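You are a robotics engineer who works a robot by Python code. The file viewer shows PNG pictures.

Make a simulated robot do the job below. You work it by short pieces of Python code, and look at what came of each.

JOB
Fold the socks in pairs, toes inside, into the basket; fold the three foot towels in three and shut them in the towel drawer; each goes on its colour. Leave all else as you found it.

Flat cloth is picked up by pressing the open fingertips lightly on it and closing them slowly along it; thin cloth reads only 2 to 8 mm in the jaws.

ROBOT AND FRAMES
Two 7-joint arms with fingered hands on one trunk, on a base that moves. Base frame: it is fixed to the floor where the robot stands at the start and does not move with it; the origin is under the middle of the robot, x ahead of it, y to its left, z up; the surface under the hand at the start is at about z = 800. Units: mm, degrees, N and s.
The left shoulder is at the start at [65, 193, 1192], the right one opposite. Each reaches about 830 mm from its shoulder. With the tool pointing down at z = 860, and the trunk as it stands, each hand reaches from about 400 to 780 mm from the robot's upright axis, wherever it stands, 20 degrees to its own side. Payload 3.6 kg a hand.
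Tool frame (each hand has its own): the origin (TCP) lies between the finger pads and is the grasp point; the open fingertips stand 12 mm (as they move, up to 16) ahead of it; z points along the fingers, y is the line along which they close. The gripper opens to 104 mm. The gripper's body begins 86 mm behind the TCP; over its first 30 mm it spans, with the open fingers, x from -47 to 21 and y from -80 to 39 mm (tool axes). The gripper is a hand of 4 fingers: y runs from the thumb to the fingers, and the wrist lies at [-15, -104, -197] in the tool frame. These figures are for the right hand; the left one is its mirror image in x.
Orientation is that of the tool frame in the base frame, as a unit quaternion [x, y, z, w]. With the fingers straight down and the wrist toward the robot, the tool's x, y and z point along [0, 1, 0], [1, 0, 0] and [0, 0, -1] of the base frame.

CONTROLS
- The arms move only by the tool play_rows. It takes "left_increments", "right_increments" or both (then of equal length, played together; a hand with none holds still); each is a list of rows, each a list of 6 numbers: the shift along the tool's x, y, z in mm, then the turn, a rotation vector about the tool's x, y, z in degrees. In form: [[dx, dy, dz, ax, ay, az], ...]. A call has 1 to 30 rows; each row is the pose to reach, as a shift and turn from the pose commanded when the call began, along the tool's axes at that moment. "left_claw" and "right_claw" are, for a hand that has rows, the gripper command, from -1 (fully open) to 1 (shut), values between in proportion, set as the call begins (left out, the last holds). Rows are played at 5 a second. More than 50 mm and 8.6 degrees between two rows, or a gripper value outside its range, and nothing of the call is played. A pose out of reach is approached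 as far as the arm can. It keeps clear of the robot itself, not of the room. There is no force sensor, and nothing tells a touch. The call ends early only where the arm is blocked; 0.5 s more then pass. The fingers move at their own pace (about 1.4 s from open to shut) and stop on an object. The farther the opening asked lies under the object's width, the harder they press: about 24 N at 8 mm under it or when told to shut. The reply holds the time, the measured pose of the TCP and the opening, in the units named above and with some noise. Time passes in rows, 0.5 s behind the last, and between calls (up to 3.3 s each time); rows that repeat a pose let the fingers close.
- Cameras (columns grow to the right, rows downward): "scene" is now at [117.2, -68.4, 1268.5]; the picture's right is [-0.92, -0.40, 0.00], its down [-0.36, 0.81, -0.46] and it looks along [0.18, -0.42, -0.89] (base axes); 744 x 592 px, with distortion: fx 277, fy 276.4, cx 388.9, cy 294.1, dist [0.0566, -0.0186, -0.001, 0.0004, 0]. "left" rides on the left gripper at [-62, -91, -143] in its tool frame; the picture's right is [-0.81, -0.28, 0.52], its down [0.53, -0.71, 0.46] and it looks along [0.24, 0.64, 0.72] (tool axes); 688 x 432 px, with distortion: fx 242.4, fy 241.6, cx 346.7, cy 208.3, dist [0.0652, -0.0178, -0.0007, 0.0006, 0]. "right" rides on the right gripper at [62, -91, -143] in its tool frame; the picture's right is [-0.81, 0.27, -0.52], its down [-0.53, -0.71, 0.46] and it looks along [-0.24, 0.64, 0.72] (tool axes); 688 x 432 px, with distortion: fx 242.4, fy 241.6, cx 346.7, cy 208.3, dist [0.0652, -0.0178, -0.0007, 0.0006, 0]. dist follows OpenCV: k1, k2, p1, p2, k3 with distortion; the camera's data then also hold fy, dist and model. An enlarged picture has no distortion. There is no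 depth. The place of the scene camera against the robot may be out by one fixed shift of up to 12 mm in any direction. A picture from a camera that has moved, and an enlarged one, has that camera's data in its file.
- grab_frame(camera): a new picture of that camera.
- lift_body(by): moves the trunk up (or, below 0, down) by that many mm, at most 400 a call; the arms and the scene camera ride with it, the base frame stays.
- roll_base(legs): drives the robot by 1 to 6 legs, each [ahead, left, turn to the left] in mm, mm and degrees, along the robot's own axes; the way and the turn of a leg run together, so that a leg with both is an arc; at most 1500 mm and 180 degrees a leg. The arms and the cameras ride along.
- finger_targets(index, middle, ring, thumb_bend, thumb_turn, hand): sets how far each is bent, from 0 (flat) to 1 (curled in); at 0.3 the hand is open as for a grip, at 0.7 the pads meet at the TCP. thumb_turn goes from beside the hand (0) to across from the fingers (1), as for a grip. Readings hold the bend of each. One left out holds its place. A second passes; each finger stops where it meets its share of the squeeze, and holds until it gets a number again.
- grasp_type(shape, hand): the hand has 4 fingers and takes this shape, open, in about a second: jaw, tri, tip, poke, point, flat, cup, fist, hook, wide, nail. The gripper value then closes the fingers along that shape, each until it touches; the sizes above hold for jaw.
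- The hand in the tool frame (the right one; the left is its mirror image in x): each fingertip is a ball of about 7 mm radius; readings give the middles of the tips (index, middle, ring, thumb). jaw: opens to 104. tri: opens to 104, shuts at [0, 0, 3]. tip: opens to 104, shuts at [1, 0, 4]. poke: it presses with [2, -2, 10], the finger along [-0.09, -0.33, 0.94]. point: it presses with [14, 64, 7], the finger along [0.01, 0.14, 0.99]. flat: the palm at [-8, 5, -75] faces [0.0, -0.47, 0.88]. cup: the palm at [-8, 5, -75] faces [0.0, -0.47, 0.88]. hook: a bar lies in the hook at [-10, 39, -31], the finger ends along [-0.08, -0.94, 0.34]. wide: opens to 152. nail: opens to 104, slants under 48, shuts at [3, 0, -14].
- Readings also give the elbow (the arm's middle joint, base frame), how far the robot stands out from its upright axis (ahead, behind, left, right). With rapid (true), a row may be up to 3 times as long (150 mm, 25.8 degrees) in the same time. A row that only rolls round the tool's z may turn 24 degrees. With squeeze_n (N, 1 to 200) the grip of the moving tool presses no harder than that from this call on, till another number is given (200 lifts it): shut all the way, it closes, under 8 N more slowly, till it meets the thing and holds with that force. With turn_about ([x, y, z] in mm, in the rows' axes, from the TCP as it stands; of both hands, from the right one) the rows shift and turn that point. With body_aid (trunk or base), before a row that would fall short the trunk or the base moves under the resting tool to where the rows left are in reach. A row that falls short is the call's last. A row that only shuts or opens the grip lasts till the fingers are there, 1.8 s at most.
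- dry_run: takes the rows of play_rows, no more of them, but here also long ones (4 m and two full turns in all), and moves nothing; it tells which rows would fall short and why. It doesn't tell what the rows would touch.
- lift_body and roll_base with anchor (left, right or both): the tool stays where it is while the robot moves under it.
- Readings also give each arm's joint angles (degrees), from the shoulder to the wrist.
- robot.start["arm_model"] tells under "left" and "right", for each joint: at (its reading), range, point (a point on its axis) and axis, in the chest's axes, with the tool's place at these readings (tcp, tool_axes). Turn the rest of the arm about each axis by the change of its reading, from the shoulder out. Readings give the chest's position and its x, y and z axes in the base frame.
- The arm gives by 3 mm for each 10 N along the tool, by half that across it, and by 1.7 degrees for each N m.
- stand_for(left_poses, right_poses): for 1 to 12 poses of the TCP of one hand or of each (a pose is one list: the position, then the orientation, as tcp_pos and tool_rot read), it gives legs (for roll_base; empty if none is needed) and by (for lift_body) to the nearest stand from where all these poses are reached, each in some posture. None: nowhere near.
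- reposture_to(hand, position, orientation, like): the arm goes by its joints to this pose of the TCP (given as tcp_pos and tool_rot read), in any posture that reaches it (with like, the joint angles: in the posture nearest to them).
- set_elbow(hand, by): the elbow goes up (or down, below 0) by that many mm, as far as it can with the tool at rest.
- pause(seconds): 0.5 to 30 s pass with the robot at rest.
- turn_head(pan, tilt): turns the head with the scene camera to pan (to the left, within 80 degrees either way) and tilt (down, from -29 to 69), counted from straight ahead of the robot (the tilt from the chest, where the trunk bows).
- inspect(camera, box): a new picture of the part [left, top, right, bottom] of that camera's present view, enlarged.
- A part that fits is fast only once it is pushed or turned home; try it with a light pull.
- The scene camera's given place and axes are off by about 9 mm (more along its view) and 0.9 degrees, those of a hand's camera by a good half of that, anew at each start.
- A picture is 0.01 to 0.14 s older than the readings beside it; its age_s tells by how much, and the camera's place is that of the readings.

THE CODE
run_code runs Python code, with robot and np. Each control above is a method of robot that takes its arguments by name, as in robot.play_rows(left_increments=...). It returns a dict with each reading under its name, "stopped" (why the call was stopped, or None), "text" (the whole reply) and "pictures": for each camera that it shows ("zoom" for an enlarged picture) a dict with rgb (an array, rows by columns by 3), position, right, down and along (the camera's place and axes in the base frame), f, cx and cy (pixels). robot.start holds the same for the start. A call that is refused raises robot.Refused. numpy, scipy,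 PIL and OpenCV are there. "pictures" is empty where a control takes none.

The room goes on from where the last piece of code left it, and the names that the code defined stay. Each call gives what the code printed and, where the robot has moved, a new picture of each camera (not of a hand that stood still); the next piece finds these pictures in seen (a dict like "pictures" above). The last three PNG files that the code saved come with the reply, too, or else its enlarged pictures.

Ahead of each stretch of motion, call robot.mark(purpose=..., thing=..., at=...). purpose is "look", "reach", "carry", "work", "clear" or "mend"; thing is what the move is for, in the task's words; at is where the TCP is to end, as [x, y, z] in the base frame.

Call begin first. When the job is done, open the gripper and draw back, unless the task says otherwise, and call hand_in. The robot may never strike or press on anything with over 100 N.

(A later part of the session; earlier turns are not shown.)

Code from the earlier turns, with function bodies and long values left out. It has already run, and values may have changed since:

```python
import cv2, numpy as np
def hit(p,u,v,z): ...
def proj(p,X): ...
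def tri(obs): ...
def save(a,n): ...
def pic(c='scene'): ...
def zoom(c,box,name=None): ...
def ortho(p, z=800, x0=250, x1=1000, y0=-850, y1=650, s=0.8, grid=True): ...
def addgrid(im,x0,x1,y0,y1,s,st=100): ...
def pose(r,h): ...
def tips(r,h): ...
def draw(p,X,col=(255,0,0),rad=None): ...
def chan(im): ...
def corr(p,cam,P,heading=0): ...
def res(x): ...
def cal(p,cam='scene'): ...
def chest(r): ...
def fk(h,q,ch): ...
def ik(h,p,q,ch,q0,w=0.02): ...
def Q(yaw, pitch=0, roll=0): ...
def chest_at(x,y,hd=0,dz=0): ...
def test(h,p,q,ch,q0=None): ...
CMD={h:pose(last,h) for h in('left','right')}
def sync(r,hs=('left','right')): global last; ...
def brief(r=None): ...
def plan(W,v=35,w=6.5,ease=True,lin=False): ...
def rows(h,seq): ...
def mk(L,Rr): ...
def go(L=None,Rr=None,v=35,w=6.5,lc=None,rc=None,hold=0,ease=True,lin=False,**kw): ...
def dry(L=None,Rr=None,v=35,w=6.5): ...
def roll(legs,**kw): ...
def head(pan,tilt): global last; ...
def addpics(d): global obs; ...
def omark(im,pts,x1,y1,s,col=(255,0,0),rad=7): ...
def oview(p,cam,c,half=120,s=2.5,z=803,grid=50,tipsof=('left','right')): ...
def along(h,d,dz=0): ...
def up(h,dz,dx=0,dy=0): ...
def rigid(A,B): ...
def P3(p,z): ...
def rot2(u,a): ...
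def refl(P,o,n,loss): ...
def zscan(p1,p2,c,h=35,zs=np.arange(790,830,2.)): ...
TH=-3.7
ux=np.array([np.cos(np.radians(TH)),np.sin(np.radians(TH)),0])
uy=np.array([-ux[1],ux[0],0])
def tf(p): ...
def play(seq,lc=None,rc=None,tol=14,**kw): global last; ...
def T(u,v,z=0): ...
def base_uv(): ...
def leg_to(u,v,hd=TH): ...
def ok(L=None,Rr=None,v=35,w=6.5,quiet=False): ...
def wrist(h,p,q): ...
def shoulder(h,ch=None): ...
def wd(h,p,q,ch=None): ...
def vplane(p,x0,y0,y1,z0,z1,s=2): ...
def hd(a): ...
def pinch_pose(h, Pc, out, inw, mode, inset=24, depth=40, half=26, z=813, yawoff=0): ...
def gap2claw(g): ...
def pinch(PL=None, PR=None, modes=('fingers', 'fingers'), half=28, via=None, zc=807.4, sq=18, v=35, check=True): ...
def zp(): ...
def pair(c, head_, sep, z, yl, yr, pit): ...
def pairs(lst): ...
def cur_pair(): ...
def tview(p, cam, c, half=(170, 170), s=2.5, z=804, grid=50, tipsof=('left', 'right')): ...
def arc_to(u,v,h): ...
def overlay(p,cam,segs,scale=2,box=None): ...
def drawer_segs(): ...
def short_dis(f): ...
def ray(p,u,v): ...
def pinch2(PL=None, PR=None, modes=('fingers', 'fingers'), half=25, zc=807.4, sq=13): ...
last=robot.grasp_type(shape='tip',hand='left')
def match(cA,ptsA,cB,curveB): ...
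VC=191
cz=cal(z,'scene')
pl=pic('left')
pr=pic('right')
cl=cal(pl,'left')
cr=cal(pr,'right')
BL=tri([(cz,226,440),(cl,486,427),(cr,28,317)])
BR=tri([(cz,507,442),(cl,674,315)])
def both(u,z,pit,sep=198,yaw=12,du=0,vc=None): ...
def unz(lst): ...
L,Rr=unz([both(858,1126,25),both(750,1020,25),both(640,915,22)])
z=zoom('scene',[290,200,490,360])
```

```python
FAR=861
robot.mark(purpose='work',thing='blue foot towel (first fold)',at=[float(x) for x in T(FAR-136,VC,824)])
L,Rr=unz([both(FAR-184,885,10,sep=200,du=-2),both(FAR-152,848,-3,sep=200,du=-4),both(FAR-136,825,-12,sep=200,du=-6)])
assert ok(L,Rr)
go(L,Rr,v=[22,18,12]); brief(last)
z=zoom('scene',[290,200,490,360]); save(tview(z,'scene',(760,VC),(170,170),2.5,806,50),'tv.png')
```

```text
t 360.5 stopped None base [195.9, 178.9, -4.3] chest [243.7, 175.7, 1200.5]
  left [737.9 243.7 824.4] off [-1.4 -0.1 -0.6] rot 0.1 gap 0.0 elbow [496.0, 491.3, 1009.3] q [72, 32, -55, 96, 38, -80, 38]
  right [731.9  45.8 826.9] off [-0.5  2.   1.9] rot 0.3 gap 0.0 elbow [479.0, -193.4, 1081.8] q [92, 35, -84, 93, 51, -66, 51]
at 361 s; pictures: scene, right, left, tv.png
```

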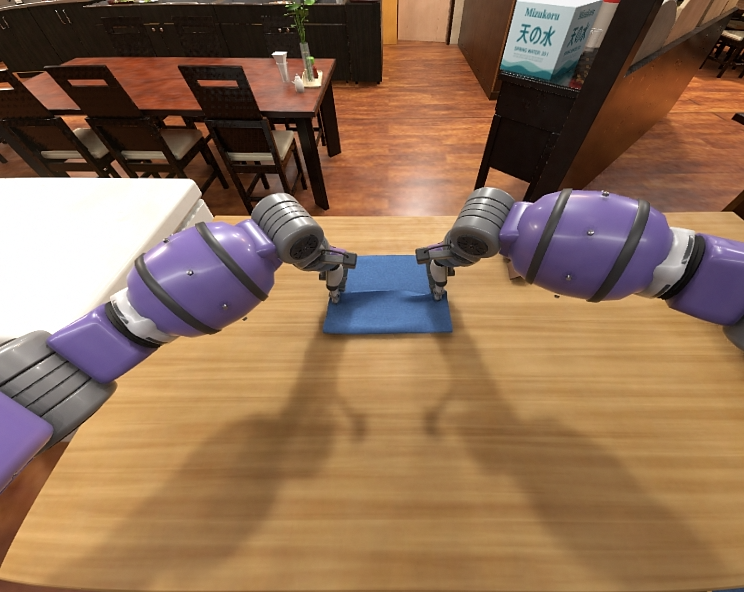

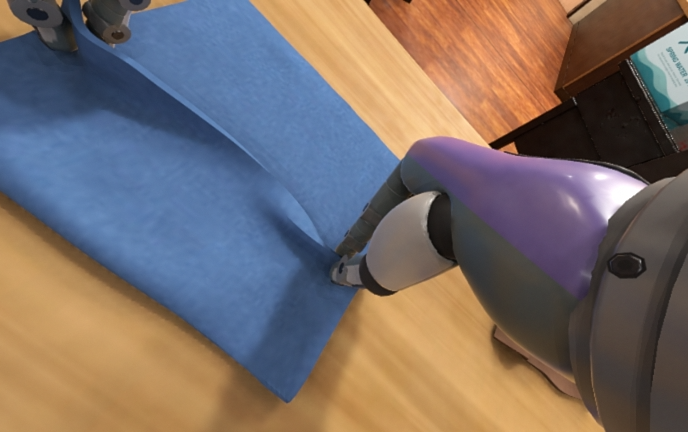

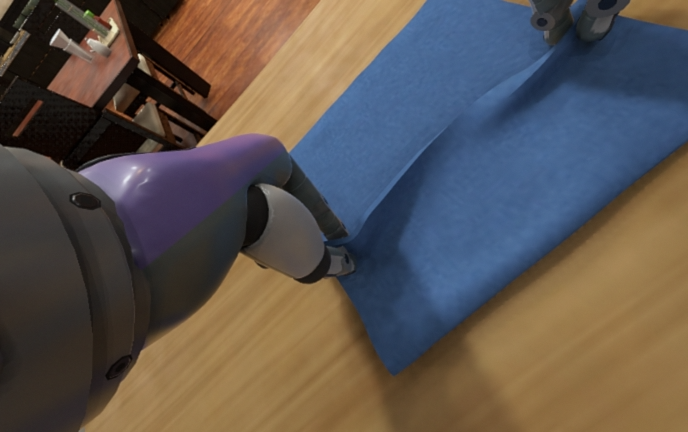

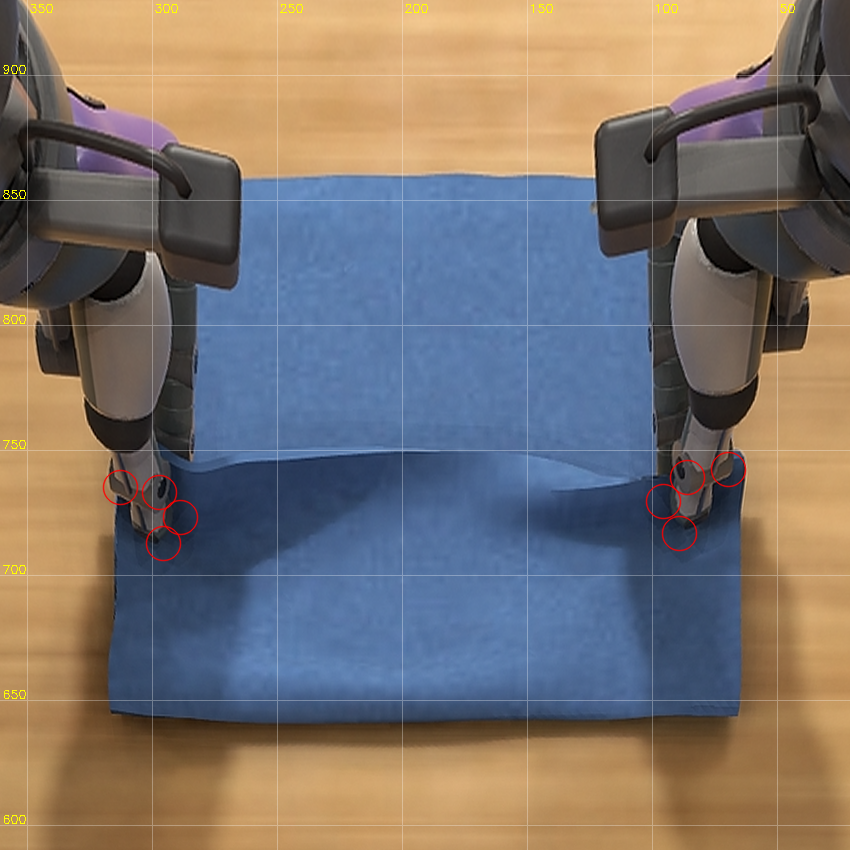

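```python
robot.mark(purpose='clear',thing='blue foot towel',at=[float(x) for x in T(FAR-120,VC,850)])
c=gap2claw(35)
L,Rr=unz([both(FAR-128,829,-8,sep=200,du=-6)])
go(L,Rr,v=4,ease=False,lc=c,rc=c,hold=1)
PL=pinch_pose('left',T(861,316),TH,TH-90,'fingers',inset=22,depth=40,half=25,z=813.5,yawoff=-8)
PR=pinch_pose('right',T(860,67),TH,TH+90,'fingers',inset=22,depth=40,half=25,z=813.5,yawoff=8)
robot.mark(purpose='reach',thing='blue foot towel (far corners)',at=[float(x) for x in (PL[0]+PR[0])/2])
L,Rr=unz([both(FAR-115,855,-5,sep=202,du=-4),both(FAR-60,868,-2,sep=204,yaw=10)])
L+=[(PL[0]+np.array([0,0,30]),PL[1])]; Rr+=[(PR[0]+np.array([0,0,30]),PR[1])]
assert ok(L+[PL],Rr+[PR])
go(L,Rr,v=26); brief(last)
z=zoom('scene',[290,200,490,360]); save(tview(z,'scene',(760,VC),(170,170),2.5,805,50),'tv.png')
```

```text
t 363.6 stopped None base [195.9, 178.9, -4.3] chest [243.7, 175.7, 1200.2]
  left [863.8 238.8 844.3] off [0.6 0.  0.8] rot 0.3 gap 34.6 elbow [530.0, 443.9, 1032.2] q [81, 22, -54, 70, 35, -65, 31]
  right [847.4  35.5 845.4] off [-1.6  1.2  1.9] rot 0.2 gap 36.2 elbow [514.9, -147.5, 1091.1] q [95, 26, -81, 69, 49, -55, 43]
at 364 s; pictures: scene, right, left, tv.png
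```

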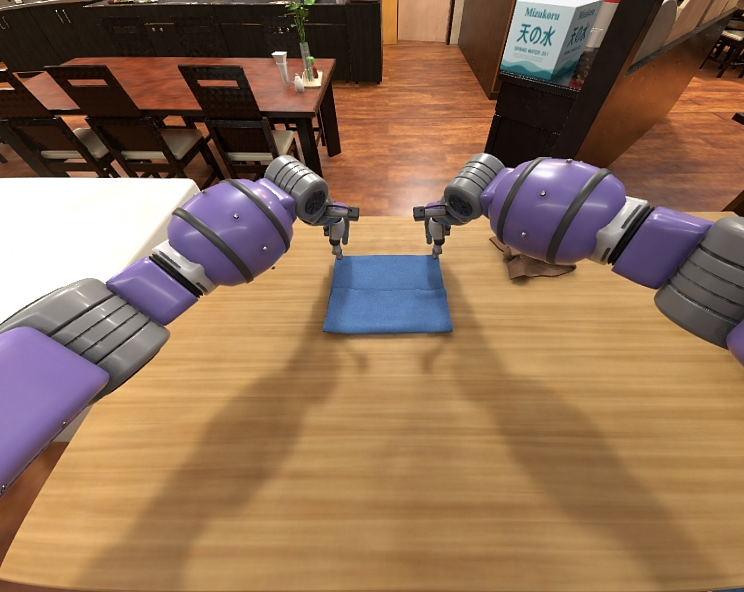

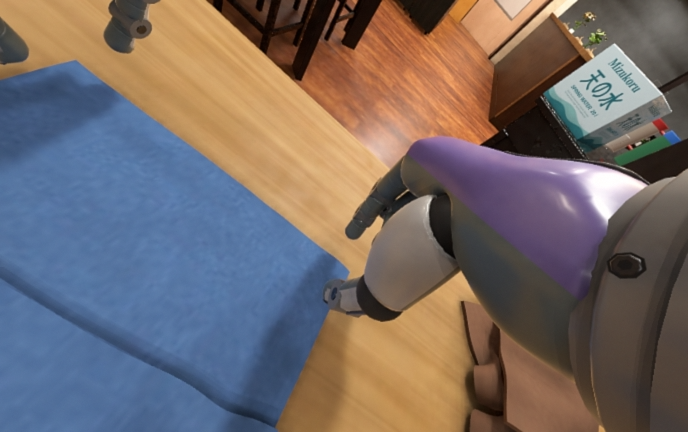

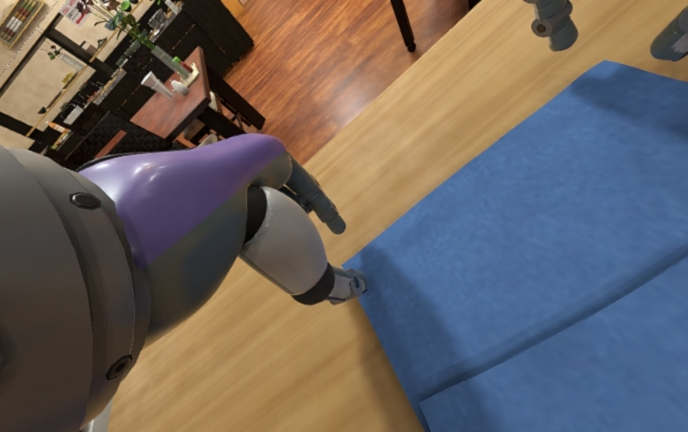

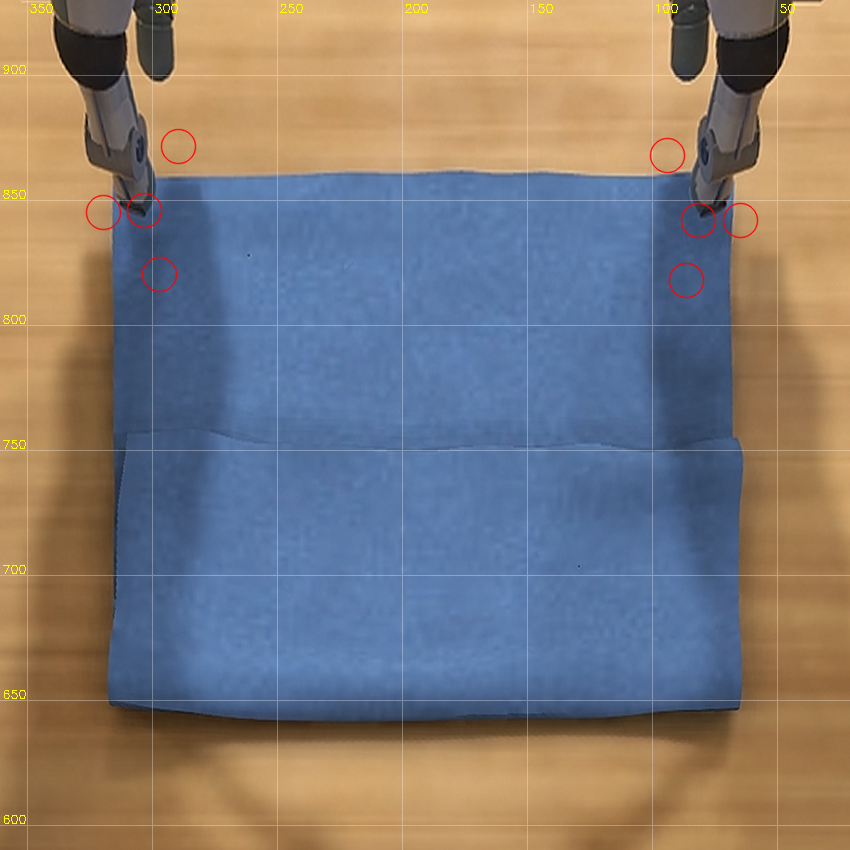

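```python
PL=(PL[0]-ux*2,PL[1]); PR=(PR[0]-ux*1,PR[1])
pinch2(PL,PR,sq=13)
zl=zoom('left',[280,170,440,320]); zr=zoom('right',[250,170,410,320])
```

```text
left outer tip z 809.4 [809.4 861.2 870.5 812.2] off 1.0 dz -2.0
right outer tip z 809.6 [809.6 861.2 870.4 812.5] off 0.9 dz -2.2
left [845.3 244.1 814.9] gap 0.0 [[-2.9, 7.3, 4.6], [9.0, -3.2, -49.0], [25.2, -5.9, -57.1], [-0.6, -10.1, 2.8]]
right [830.5  33.7 814.9] gap 0.0 [[1.3, 6.3, 5.3], [-8.2, -4.3, -46.7], [-24.9, -7.1, -55.8], [0.3, -12.4, 4.0]]
at 367 s; pictures: scene, right, left, 515_zoom.png, 516_zoom.png
```

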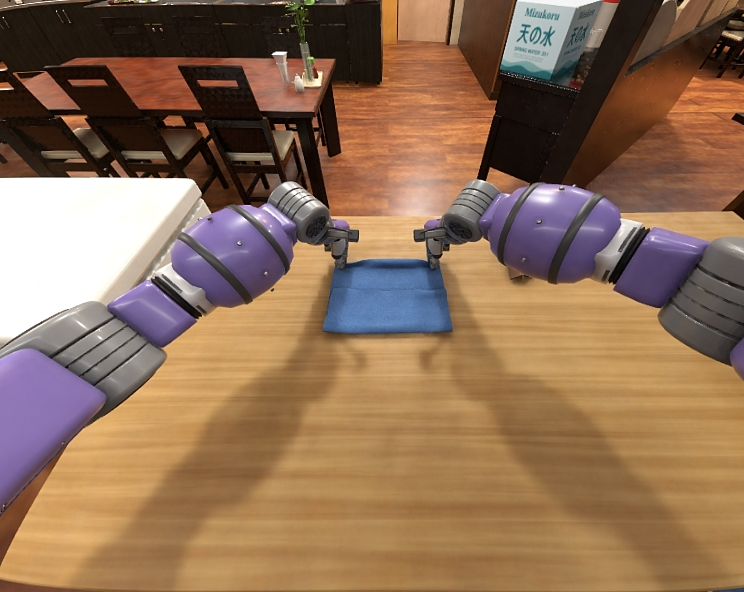

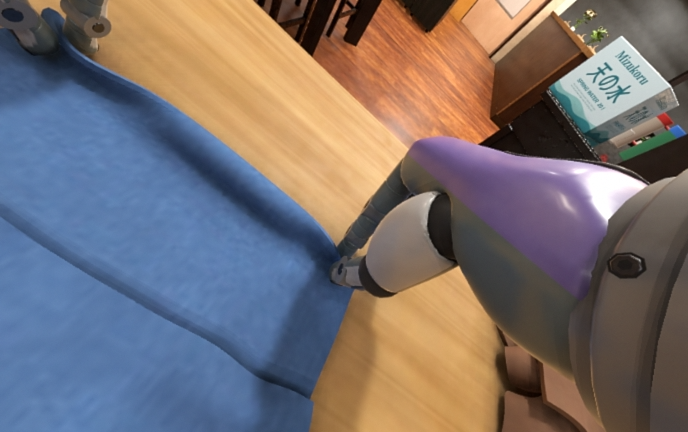

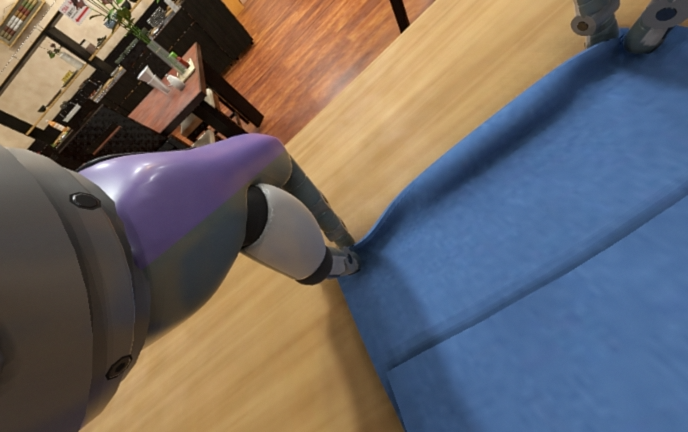

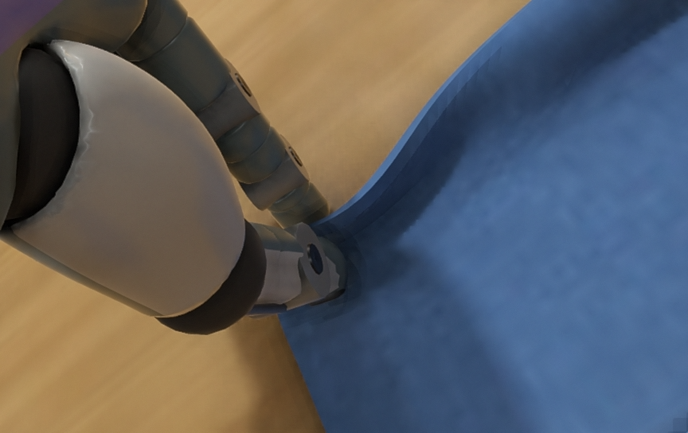

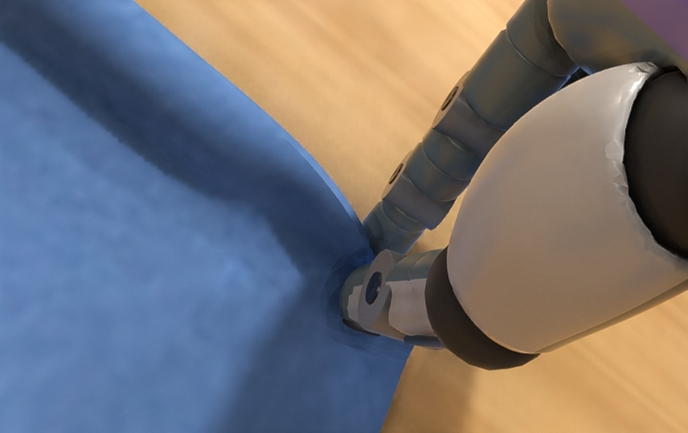

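```python
a,b=tf(CMD['left'][0]),tf(CMD['right'][0]); print(a,b); sep=float(a[1]-b[1]); VC=float(a[1]+b[1])/2
robot.mark(purpose='work',thing='blue foot towel (second fold)',at=[float(x) for x in T(678,VC,832)])
L,Rr=unz([both(824,840,0,sep,8),both(795,875,4,sep,8),both(752,888,9,sep,8),both(708,868,13,sep,8),both(679,833,15,sep,8)])
assert ok(L,Rr)
go(L,Rr,v=[18,26,26,24,16],squeeze_n=8); brief(last)
z=zoom('scene',[290,200,490,360]); save(tview(z,'scene',(720,VC),(130,170),2.8,812,50),'tv.png')
```

```text
[828. 296. 811.] [828.  87. 811.]
t 369.2 stopped None base [195.9, 178.9, -4.3] chest [242.6, 176.0, 1198.3]
  left [695.5 253.8 834.6] off [-1.2  2.2  1.6] rot 0.5 gap 0.0 elbow [410.9, 550.9, 973.7] q [52, 43, -54, 122, 3, -68, 59]
  right [682.1  46.5 832.5] off [-1.1  3.5 -0.5] rot 0.2 gap 0.0 elbow [413.8, -239.4, 1047.1] q [78, 47, -85, 121, 4, -67, 80]
at 369 s; pictures: scene, right, left, tv.png
```

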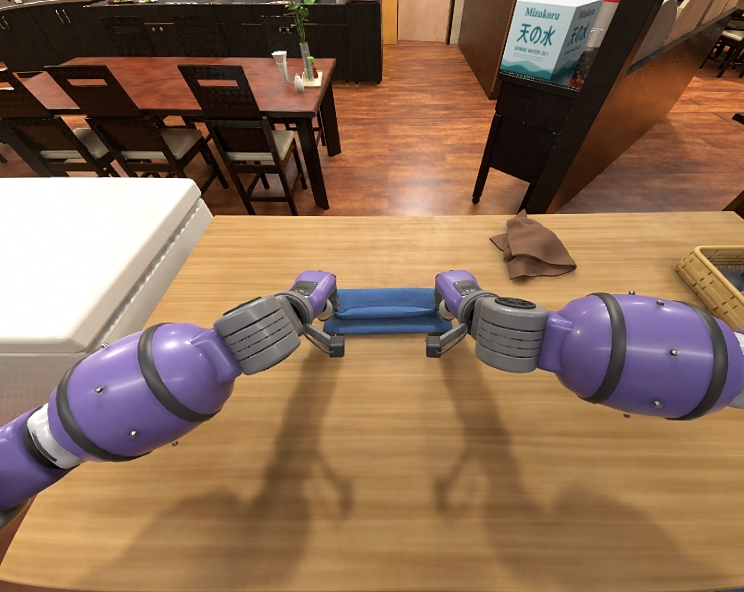

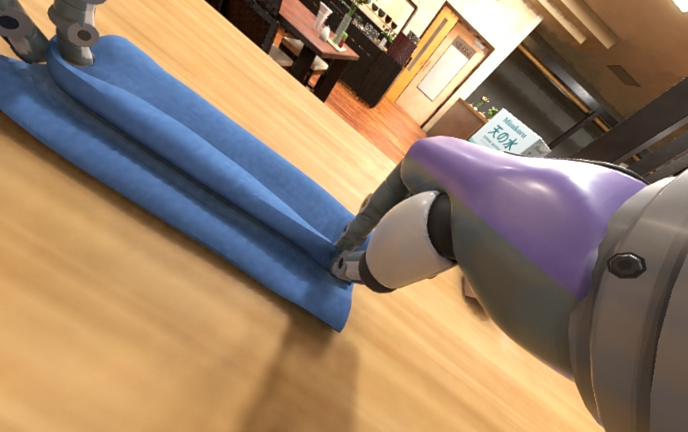

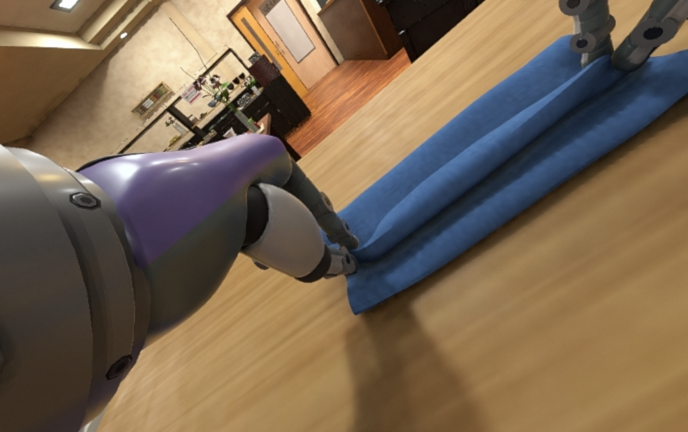

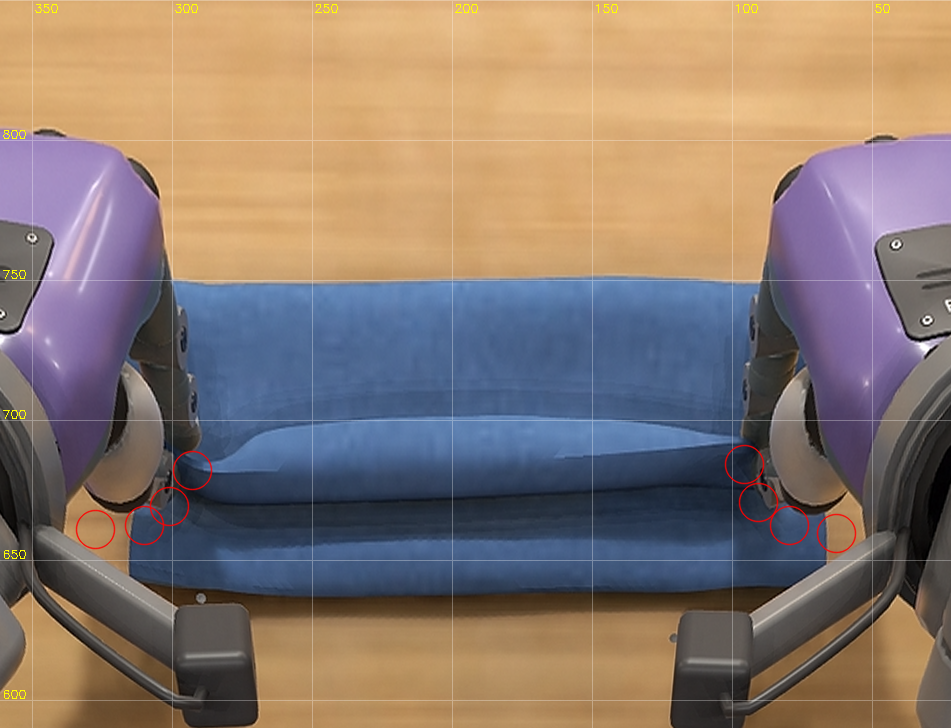

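```python
zr=zoom('right',[0,0,240,170]); zl=zoom('left',[450,0,688,170]); z=zoom('scene',[320,275,460,345])
```

```text
at 370 s; pictures: 522_zoom.png, 523_zoom.png, 524_zoom.png
```

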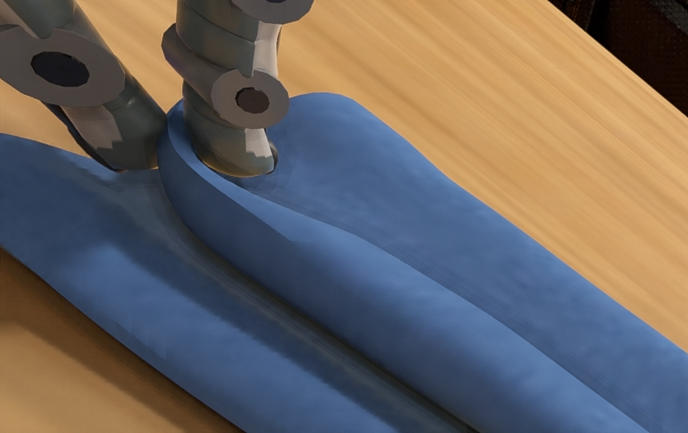

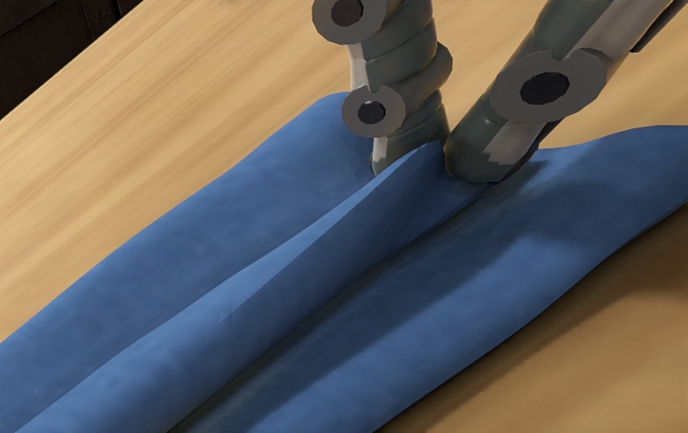

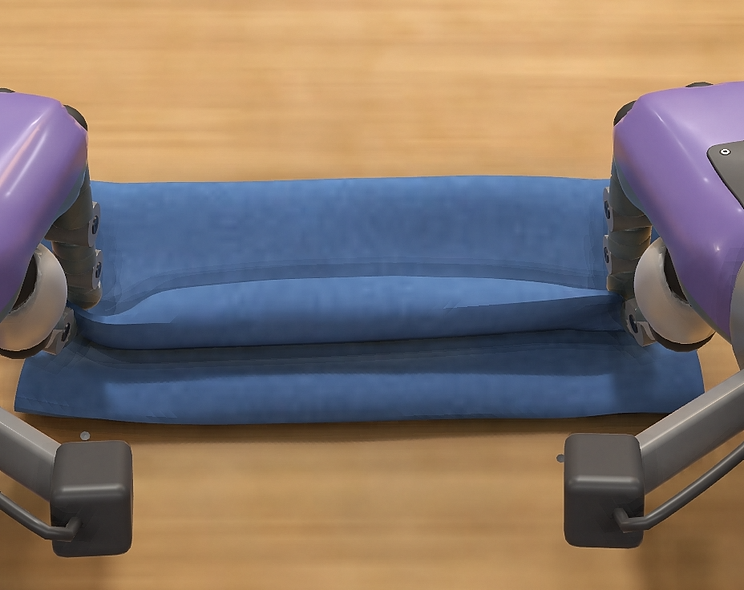

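```python
L,Rr=unz([both(670,836,24,sep+3,8),both(662,835,32,sep+4,8)])
assert ok(L,Rr)
go(L,Rr,v=10,w=5); brief(last)
zr=zoom('right',[0,0,240,170]); z=zoom('scene',[320,275,460,345])
```

```text
t 371.5 stopped None base [195.9, 178.9, -4.3] chest [242.4, 176.1, 1198.4]
  left [678.7 254.7 834.6] off [-1.2  0.  -0.4] rot 0.3 gap 0.0 elbow [358.3, 564.3, 962.6] q [39, 45, -55, 124, -28, -57, 73]
  right [665.8  41.8 836. ] off [-0.3 -0.3  1. ] rot 0.2 gap 0.0 elbow [378.6, -248.3, 1023.1] q [67, 50, -88, 124, -28, -67, 94]
at 371 s; pictures: scene, right, left, 527_zoom.png, 528_zoom.png
```

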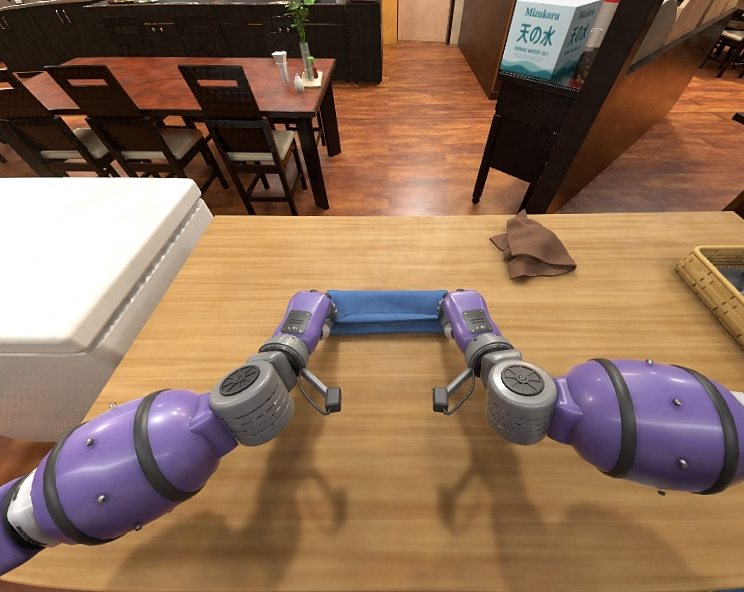

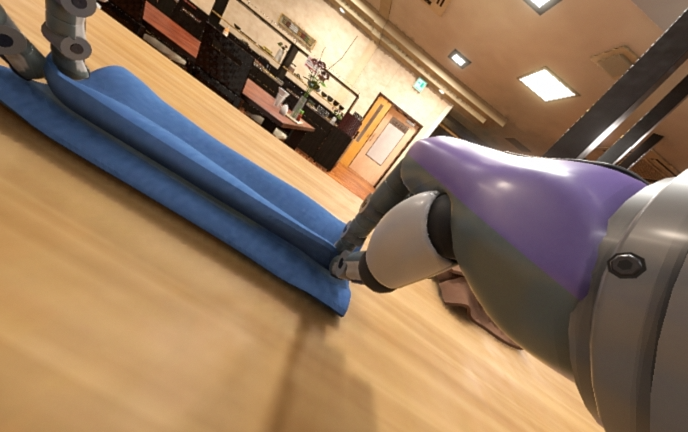

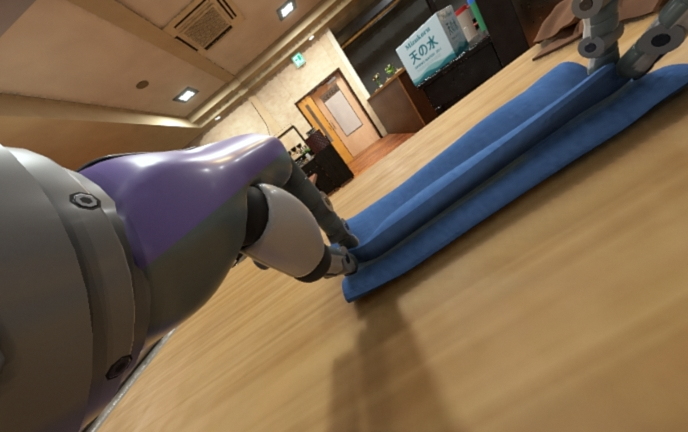

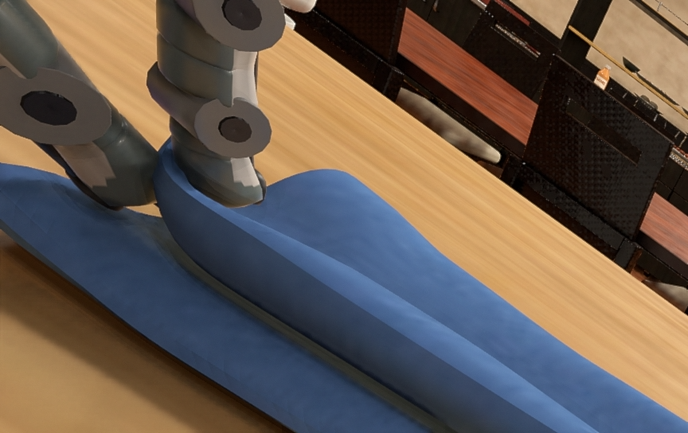

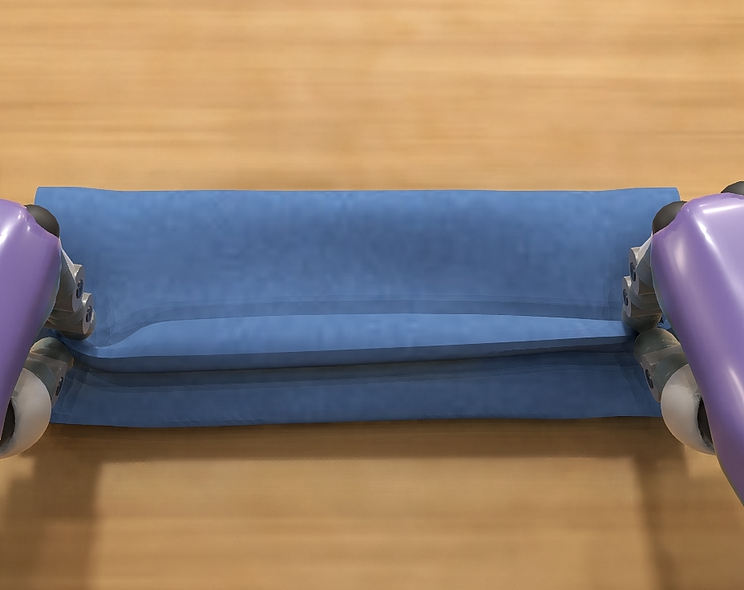

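```python
c=gap2claw(35)
L,Rr=unz([both(670,838,20,sep+2,8)])
go(L,Rr,v=4,w=4,ease=False,lc=c,rc=c,hold=1); brief(last)
zr=zoom('right',[0,0,240,170]); z=zoom('scene',[320,275,460,345])
```

```text
t 372.7 stopped None base [195.9, 178.9, -4.3] chest [242.4, 176.0, 1198.4]
  left [687.5 256.4 837.5] off [-0.3  3.3 -0.5] rot 0.3 gap 37.6 elbow [394.0, 559.0, 974.6] q [48, 44, -54, 125, -5, -65, 63]
  right [673.6  42.2 838.9] off [-0.6 -0.4  0.9] rot 0.2 gap 37.9 elbow [399.7, -249.6, 1039.2] q [74, 49, -85, 124, -5, -67, 84]
at 373 s; pictures: scene, right, left, 531_zoom.png, 532_zoom.png
```

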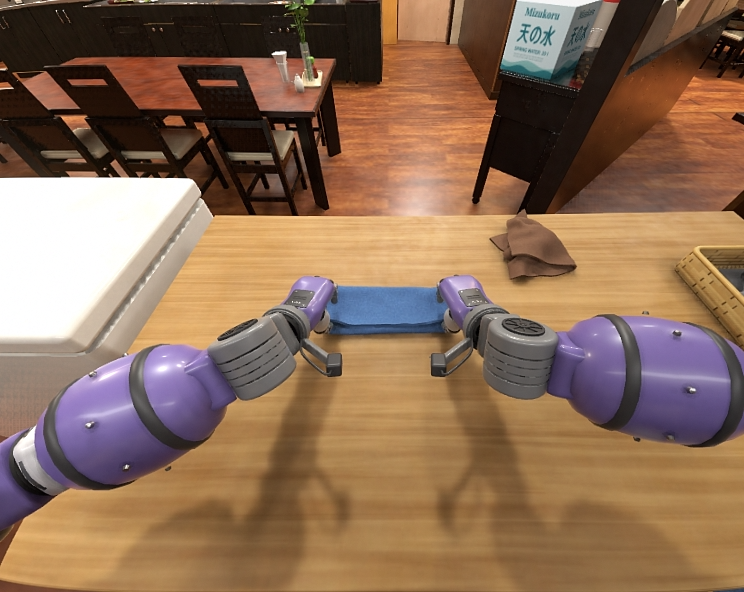

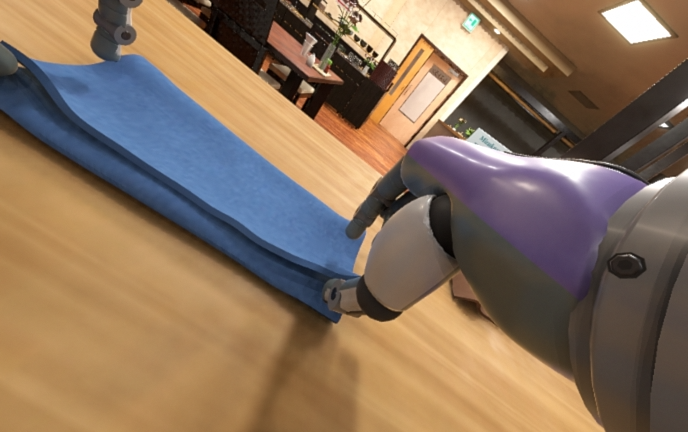

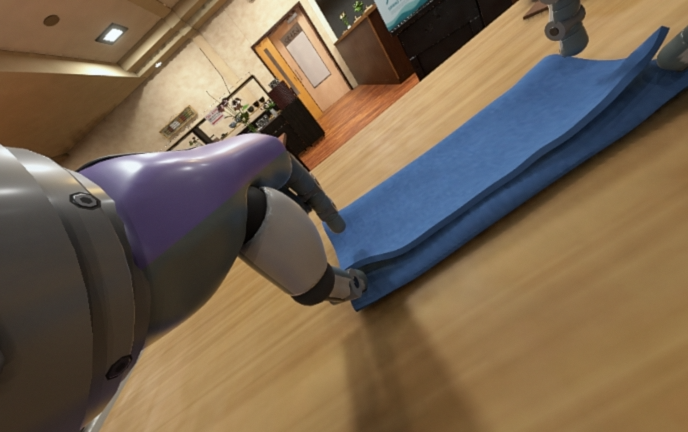

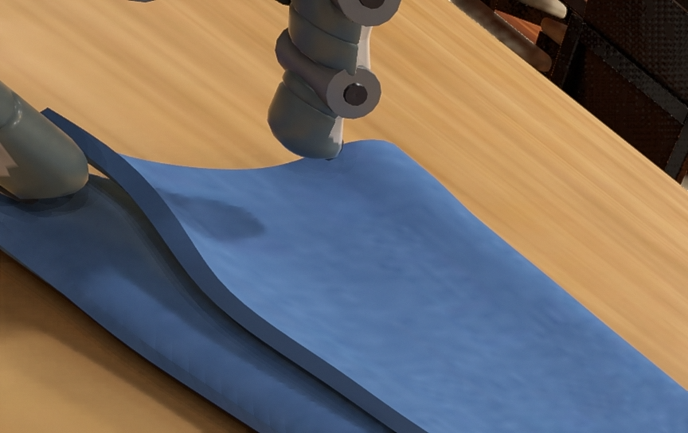

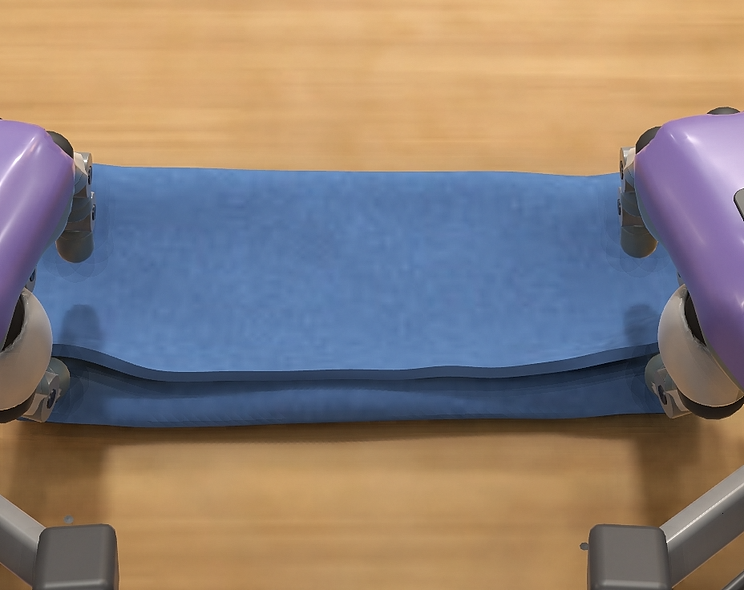

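```python
robot.mark(purpose='clear',thing='blue foot towel',at=[float(x) for x in T(640,VC,870)])
UC=697
L,Rr=unz([both(645,839,18,sep+4,10),both(640,870,15,sep+30,35),both(UC-4,880,13,250,85)])
assert ok(L,Rr,w=8)
go(L[:1],Rr[:1],v=14,ease=False)
robot.mark(purpose='reach',thing='blue foot towel (ends of the folded strip)',at=[float(x) for x in T(UC,VC,817)])
go(L[1:],Rr[1:],v=30,w=8.3)
last=robot.grasp_type(shape='jaw',hand='left'); last=robot.grasp_type(shape='jaw',hand='right')
brief(last)
z=zoom('scene',[290,240,490,380]); save(tview(z,'scene',(700,VC),(110,170),2.8,812,25),'tv.png')
```

```text
t 378.2 stopped None base [195.9, 178.9, -4.3] chest [242.2, 175.0, 1199.4]
  left [711.5 272.3 880.7] off [-0.5  1.2  0.7] rot 0.2 gap 103.6 elbow [481.8, 575.1, 1084.2] q [84, 50, -68, 88, 115, -57, -66]
  right [694.9  22.6 881.3] off [-0.9  1.   1.3] rot 0.2 gap 92.4 elbow [447.1, -253.9, 1135.1] q [103, 50, -97, 87, 133, -47, -75]
at 378 s; pictures: scene, right, left, tv.png
```

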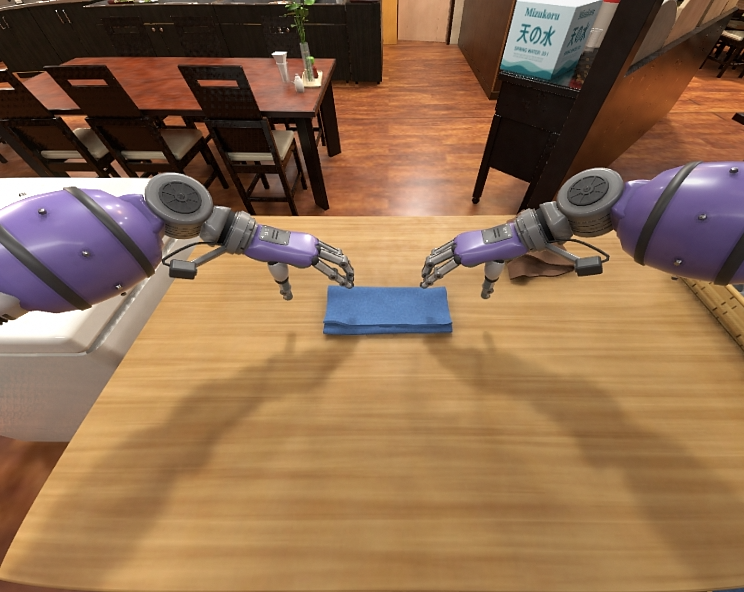

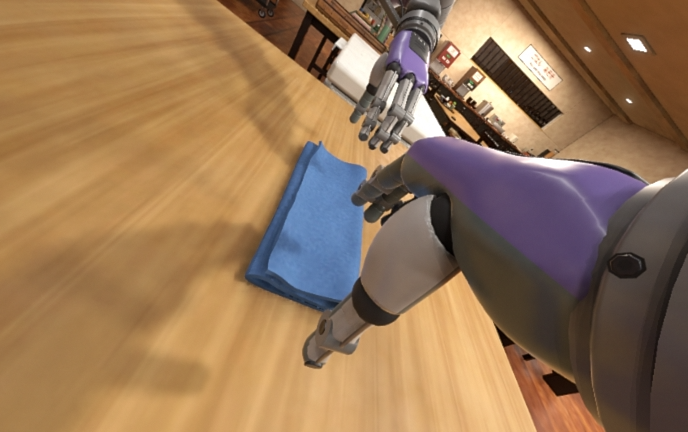

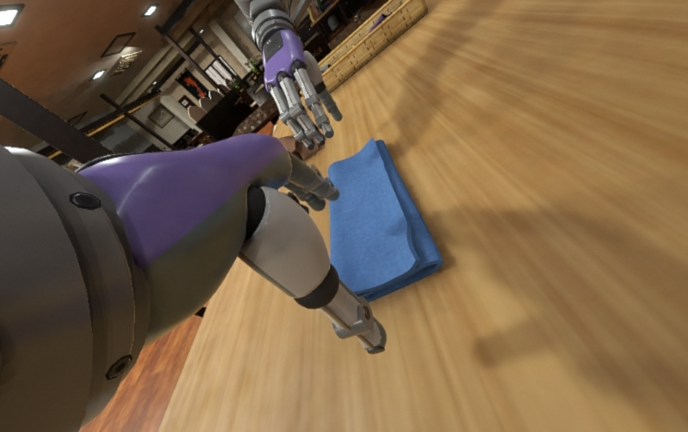

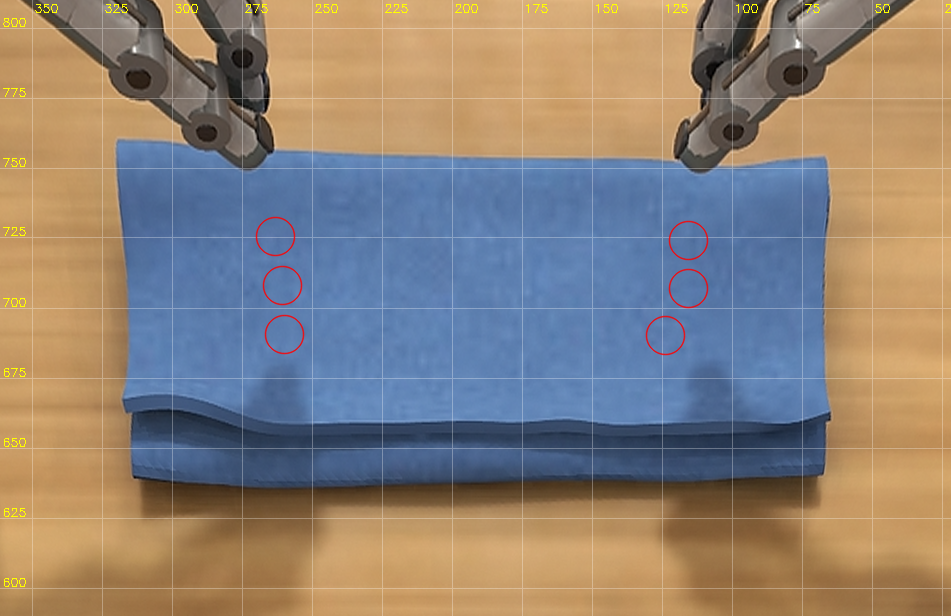

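```python
PL=(T(692,315-17,817.5),Q(TH-90,13)); PR=(T(692,68+17,817.5),Q(TH+90,13))
pinch(PL,PR,modes=('thumb','thumb'),half=29,sq=20,v=25)
zr=zoom('right',[260,190,430,340]); zl=zoom('left',[270,190,440,340])
```

```text
left outer tip z 810.4 tips z [819.4 819.5 822.2 810.4] off 0.5 dz -3.0
right outer tip z 809.5 tips z [819.5 820.6 823.9 809.5] off 0.3 dz -2.1
left [708.7 233.7 818.9] gap 2.9 [[-6.0, 4.9, 4.0], [11.0, 5.1, 5.3], [28.6, 0.3, 1.7], [-0.4, -17.0, 2.7]]
right [696.3  62.  818.4] gap 0.1 [[5.9, 4.8, 3.8], [-11.2, 6.2, 4.8], [-28.1, -1.0, 0.4], [0.1, -17.0, 5.0]]
at 382 s; pictures: scene, right, left, 544_zoom.png, 545_zoom.png
```

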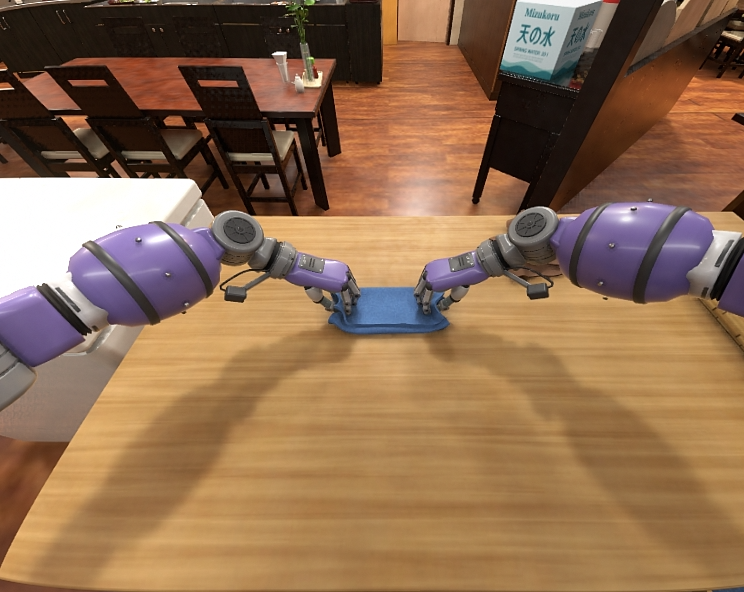

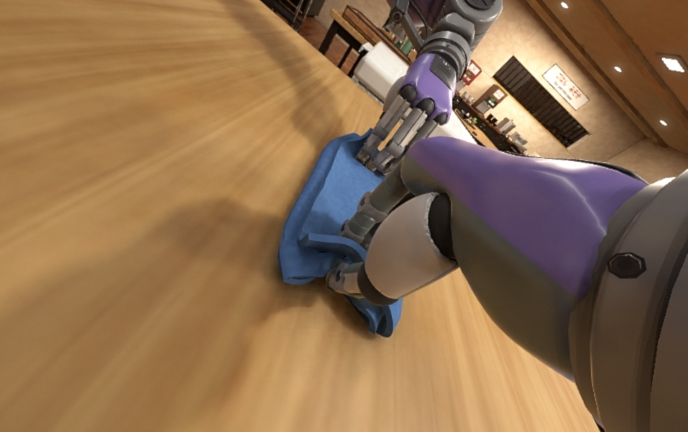

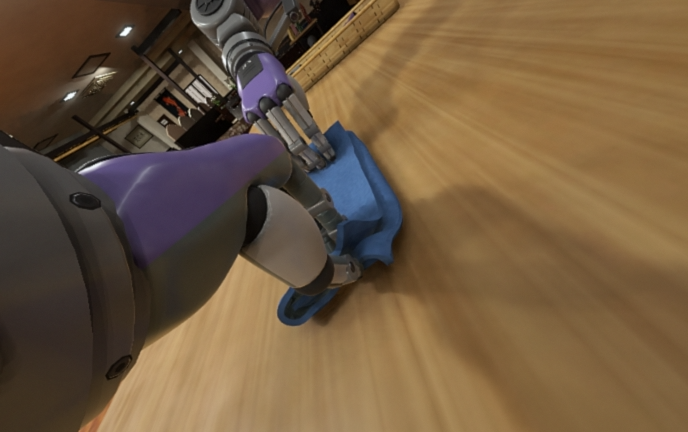

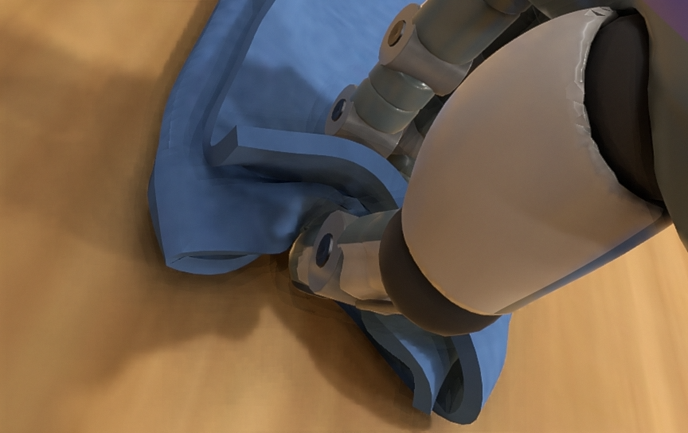

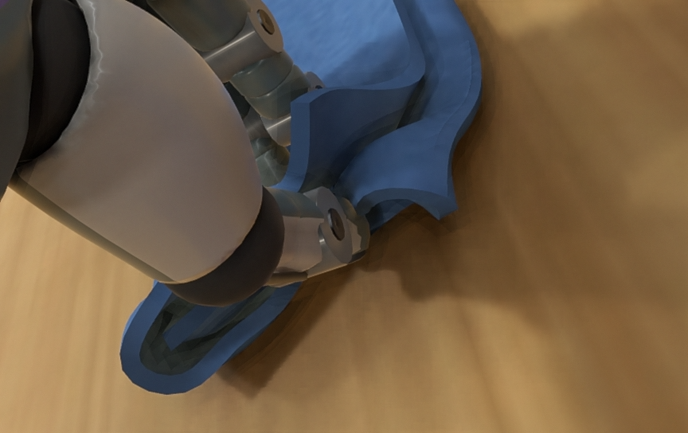

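```python
pL=CMD['left'][0].copy(); pR=CMD['right'][0].copy()
robot.mark(purpose='carry',thing='blue foot towel',at=[float(x) for x in T(150,-339,700)])
L=[(pL+np.array([0,0,15]),None),(pL+np.array([0,0,85])-ux*15+uy*3,None)]
Rr=[(pR+np.array([0,0,15]),None),(pR+np.array([0,0,85])-ux*15-uy*3,None)]
go(L,Rr,v=18,squeeze_n=12); brief(last)
z=zoom('scene',[310,240,470,360]); zr=zoom('right',[260,190,430,340]); zl=zoom('left',[270,190,440,340])
```

```text
t 384.0 stopped None base [195.9, 178.9, -4.3] chest [243.3, 175.3, 1198.8]
  left [694.2 236.8 899.9] off [0.5 0.1 0.4] rot 0.4 gap 0.3 elbow [494.5, 565.5, 1089.4] q [87, 48, -70, 92, 114, -59, -62]
  right [680.5  58.9 901.2] off [-1.7  0.8  0.8] rot 0.3 gap 0.0 elbow [457.9, -246.3, 1144.6] q [106, 48, -97, 91, 131, -47, -71]
at 384 s; pictures: scene, right, left, 548_zoom.png, 549_zoom.png, 550_zoom.png
```

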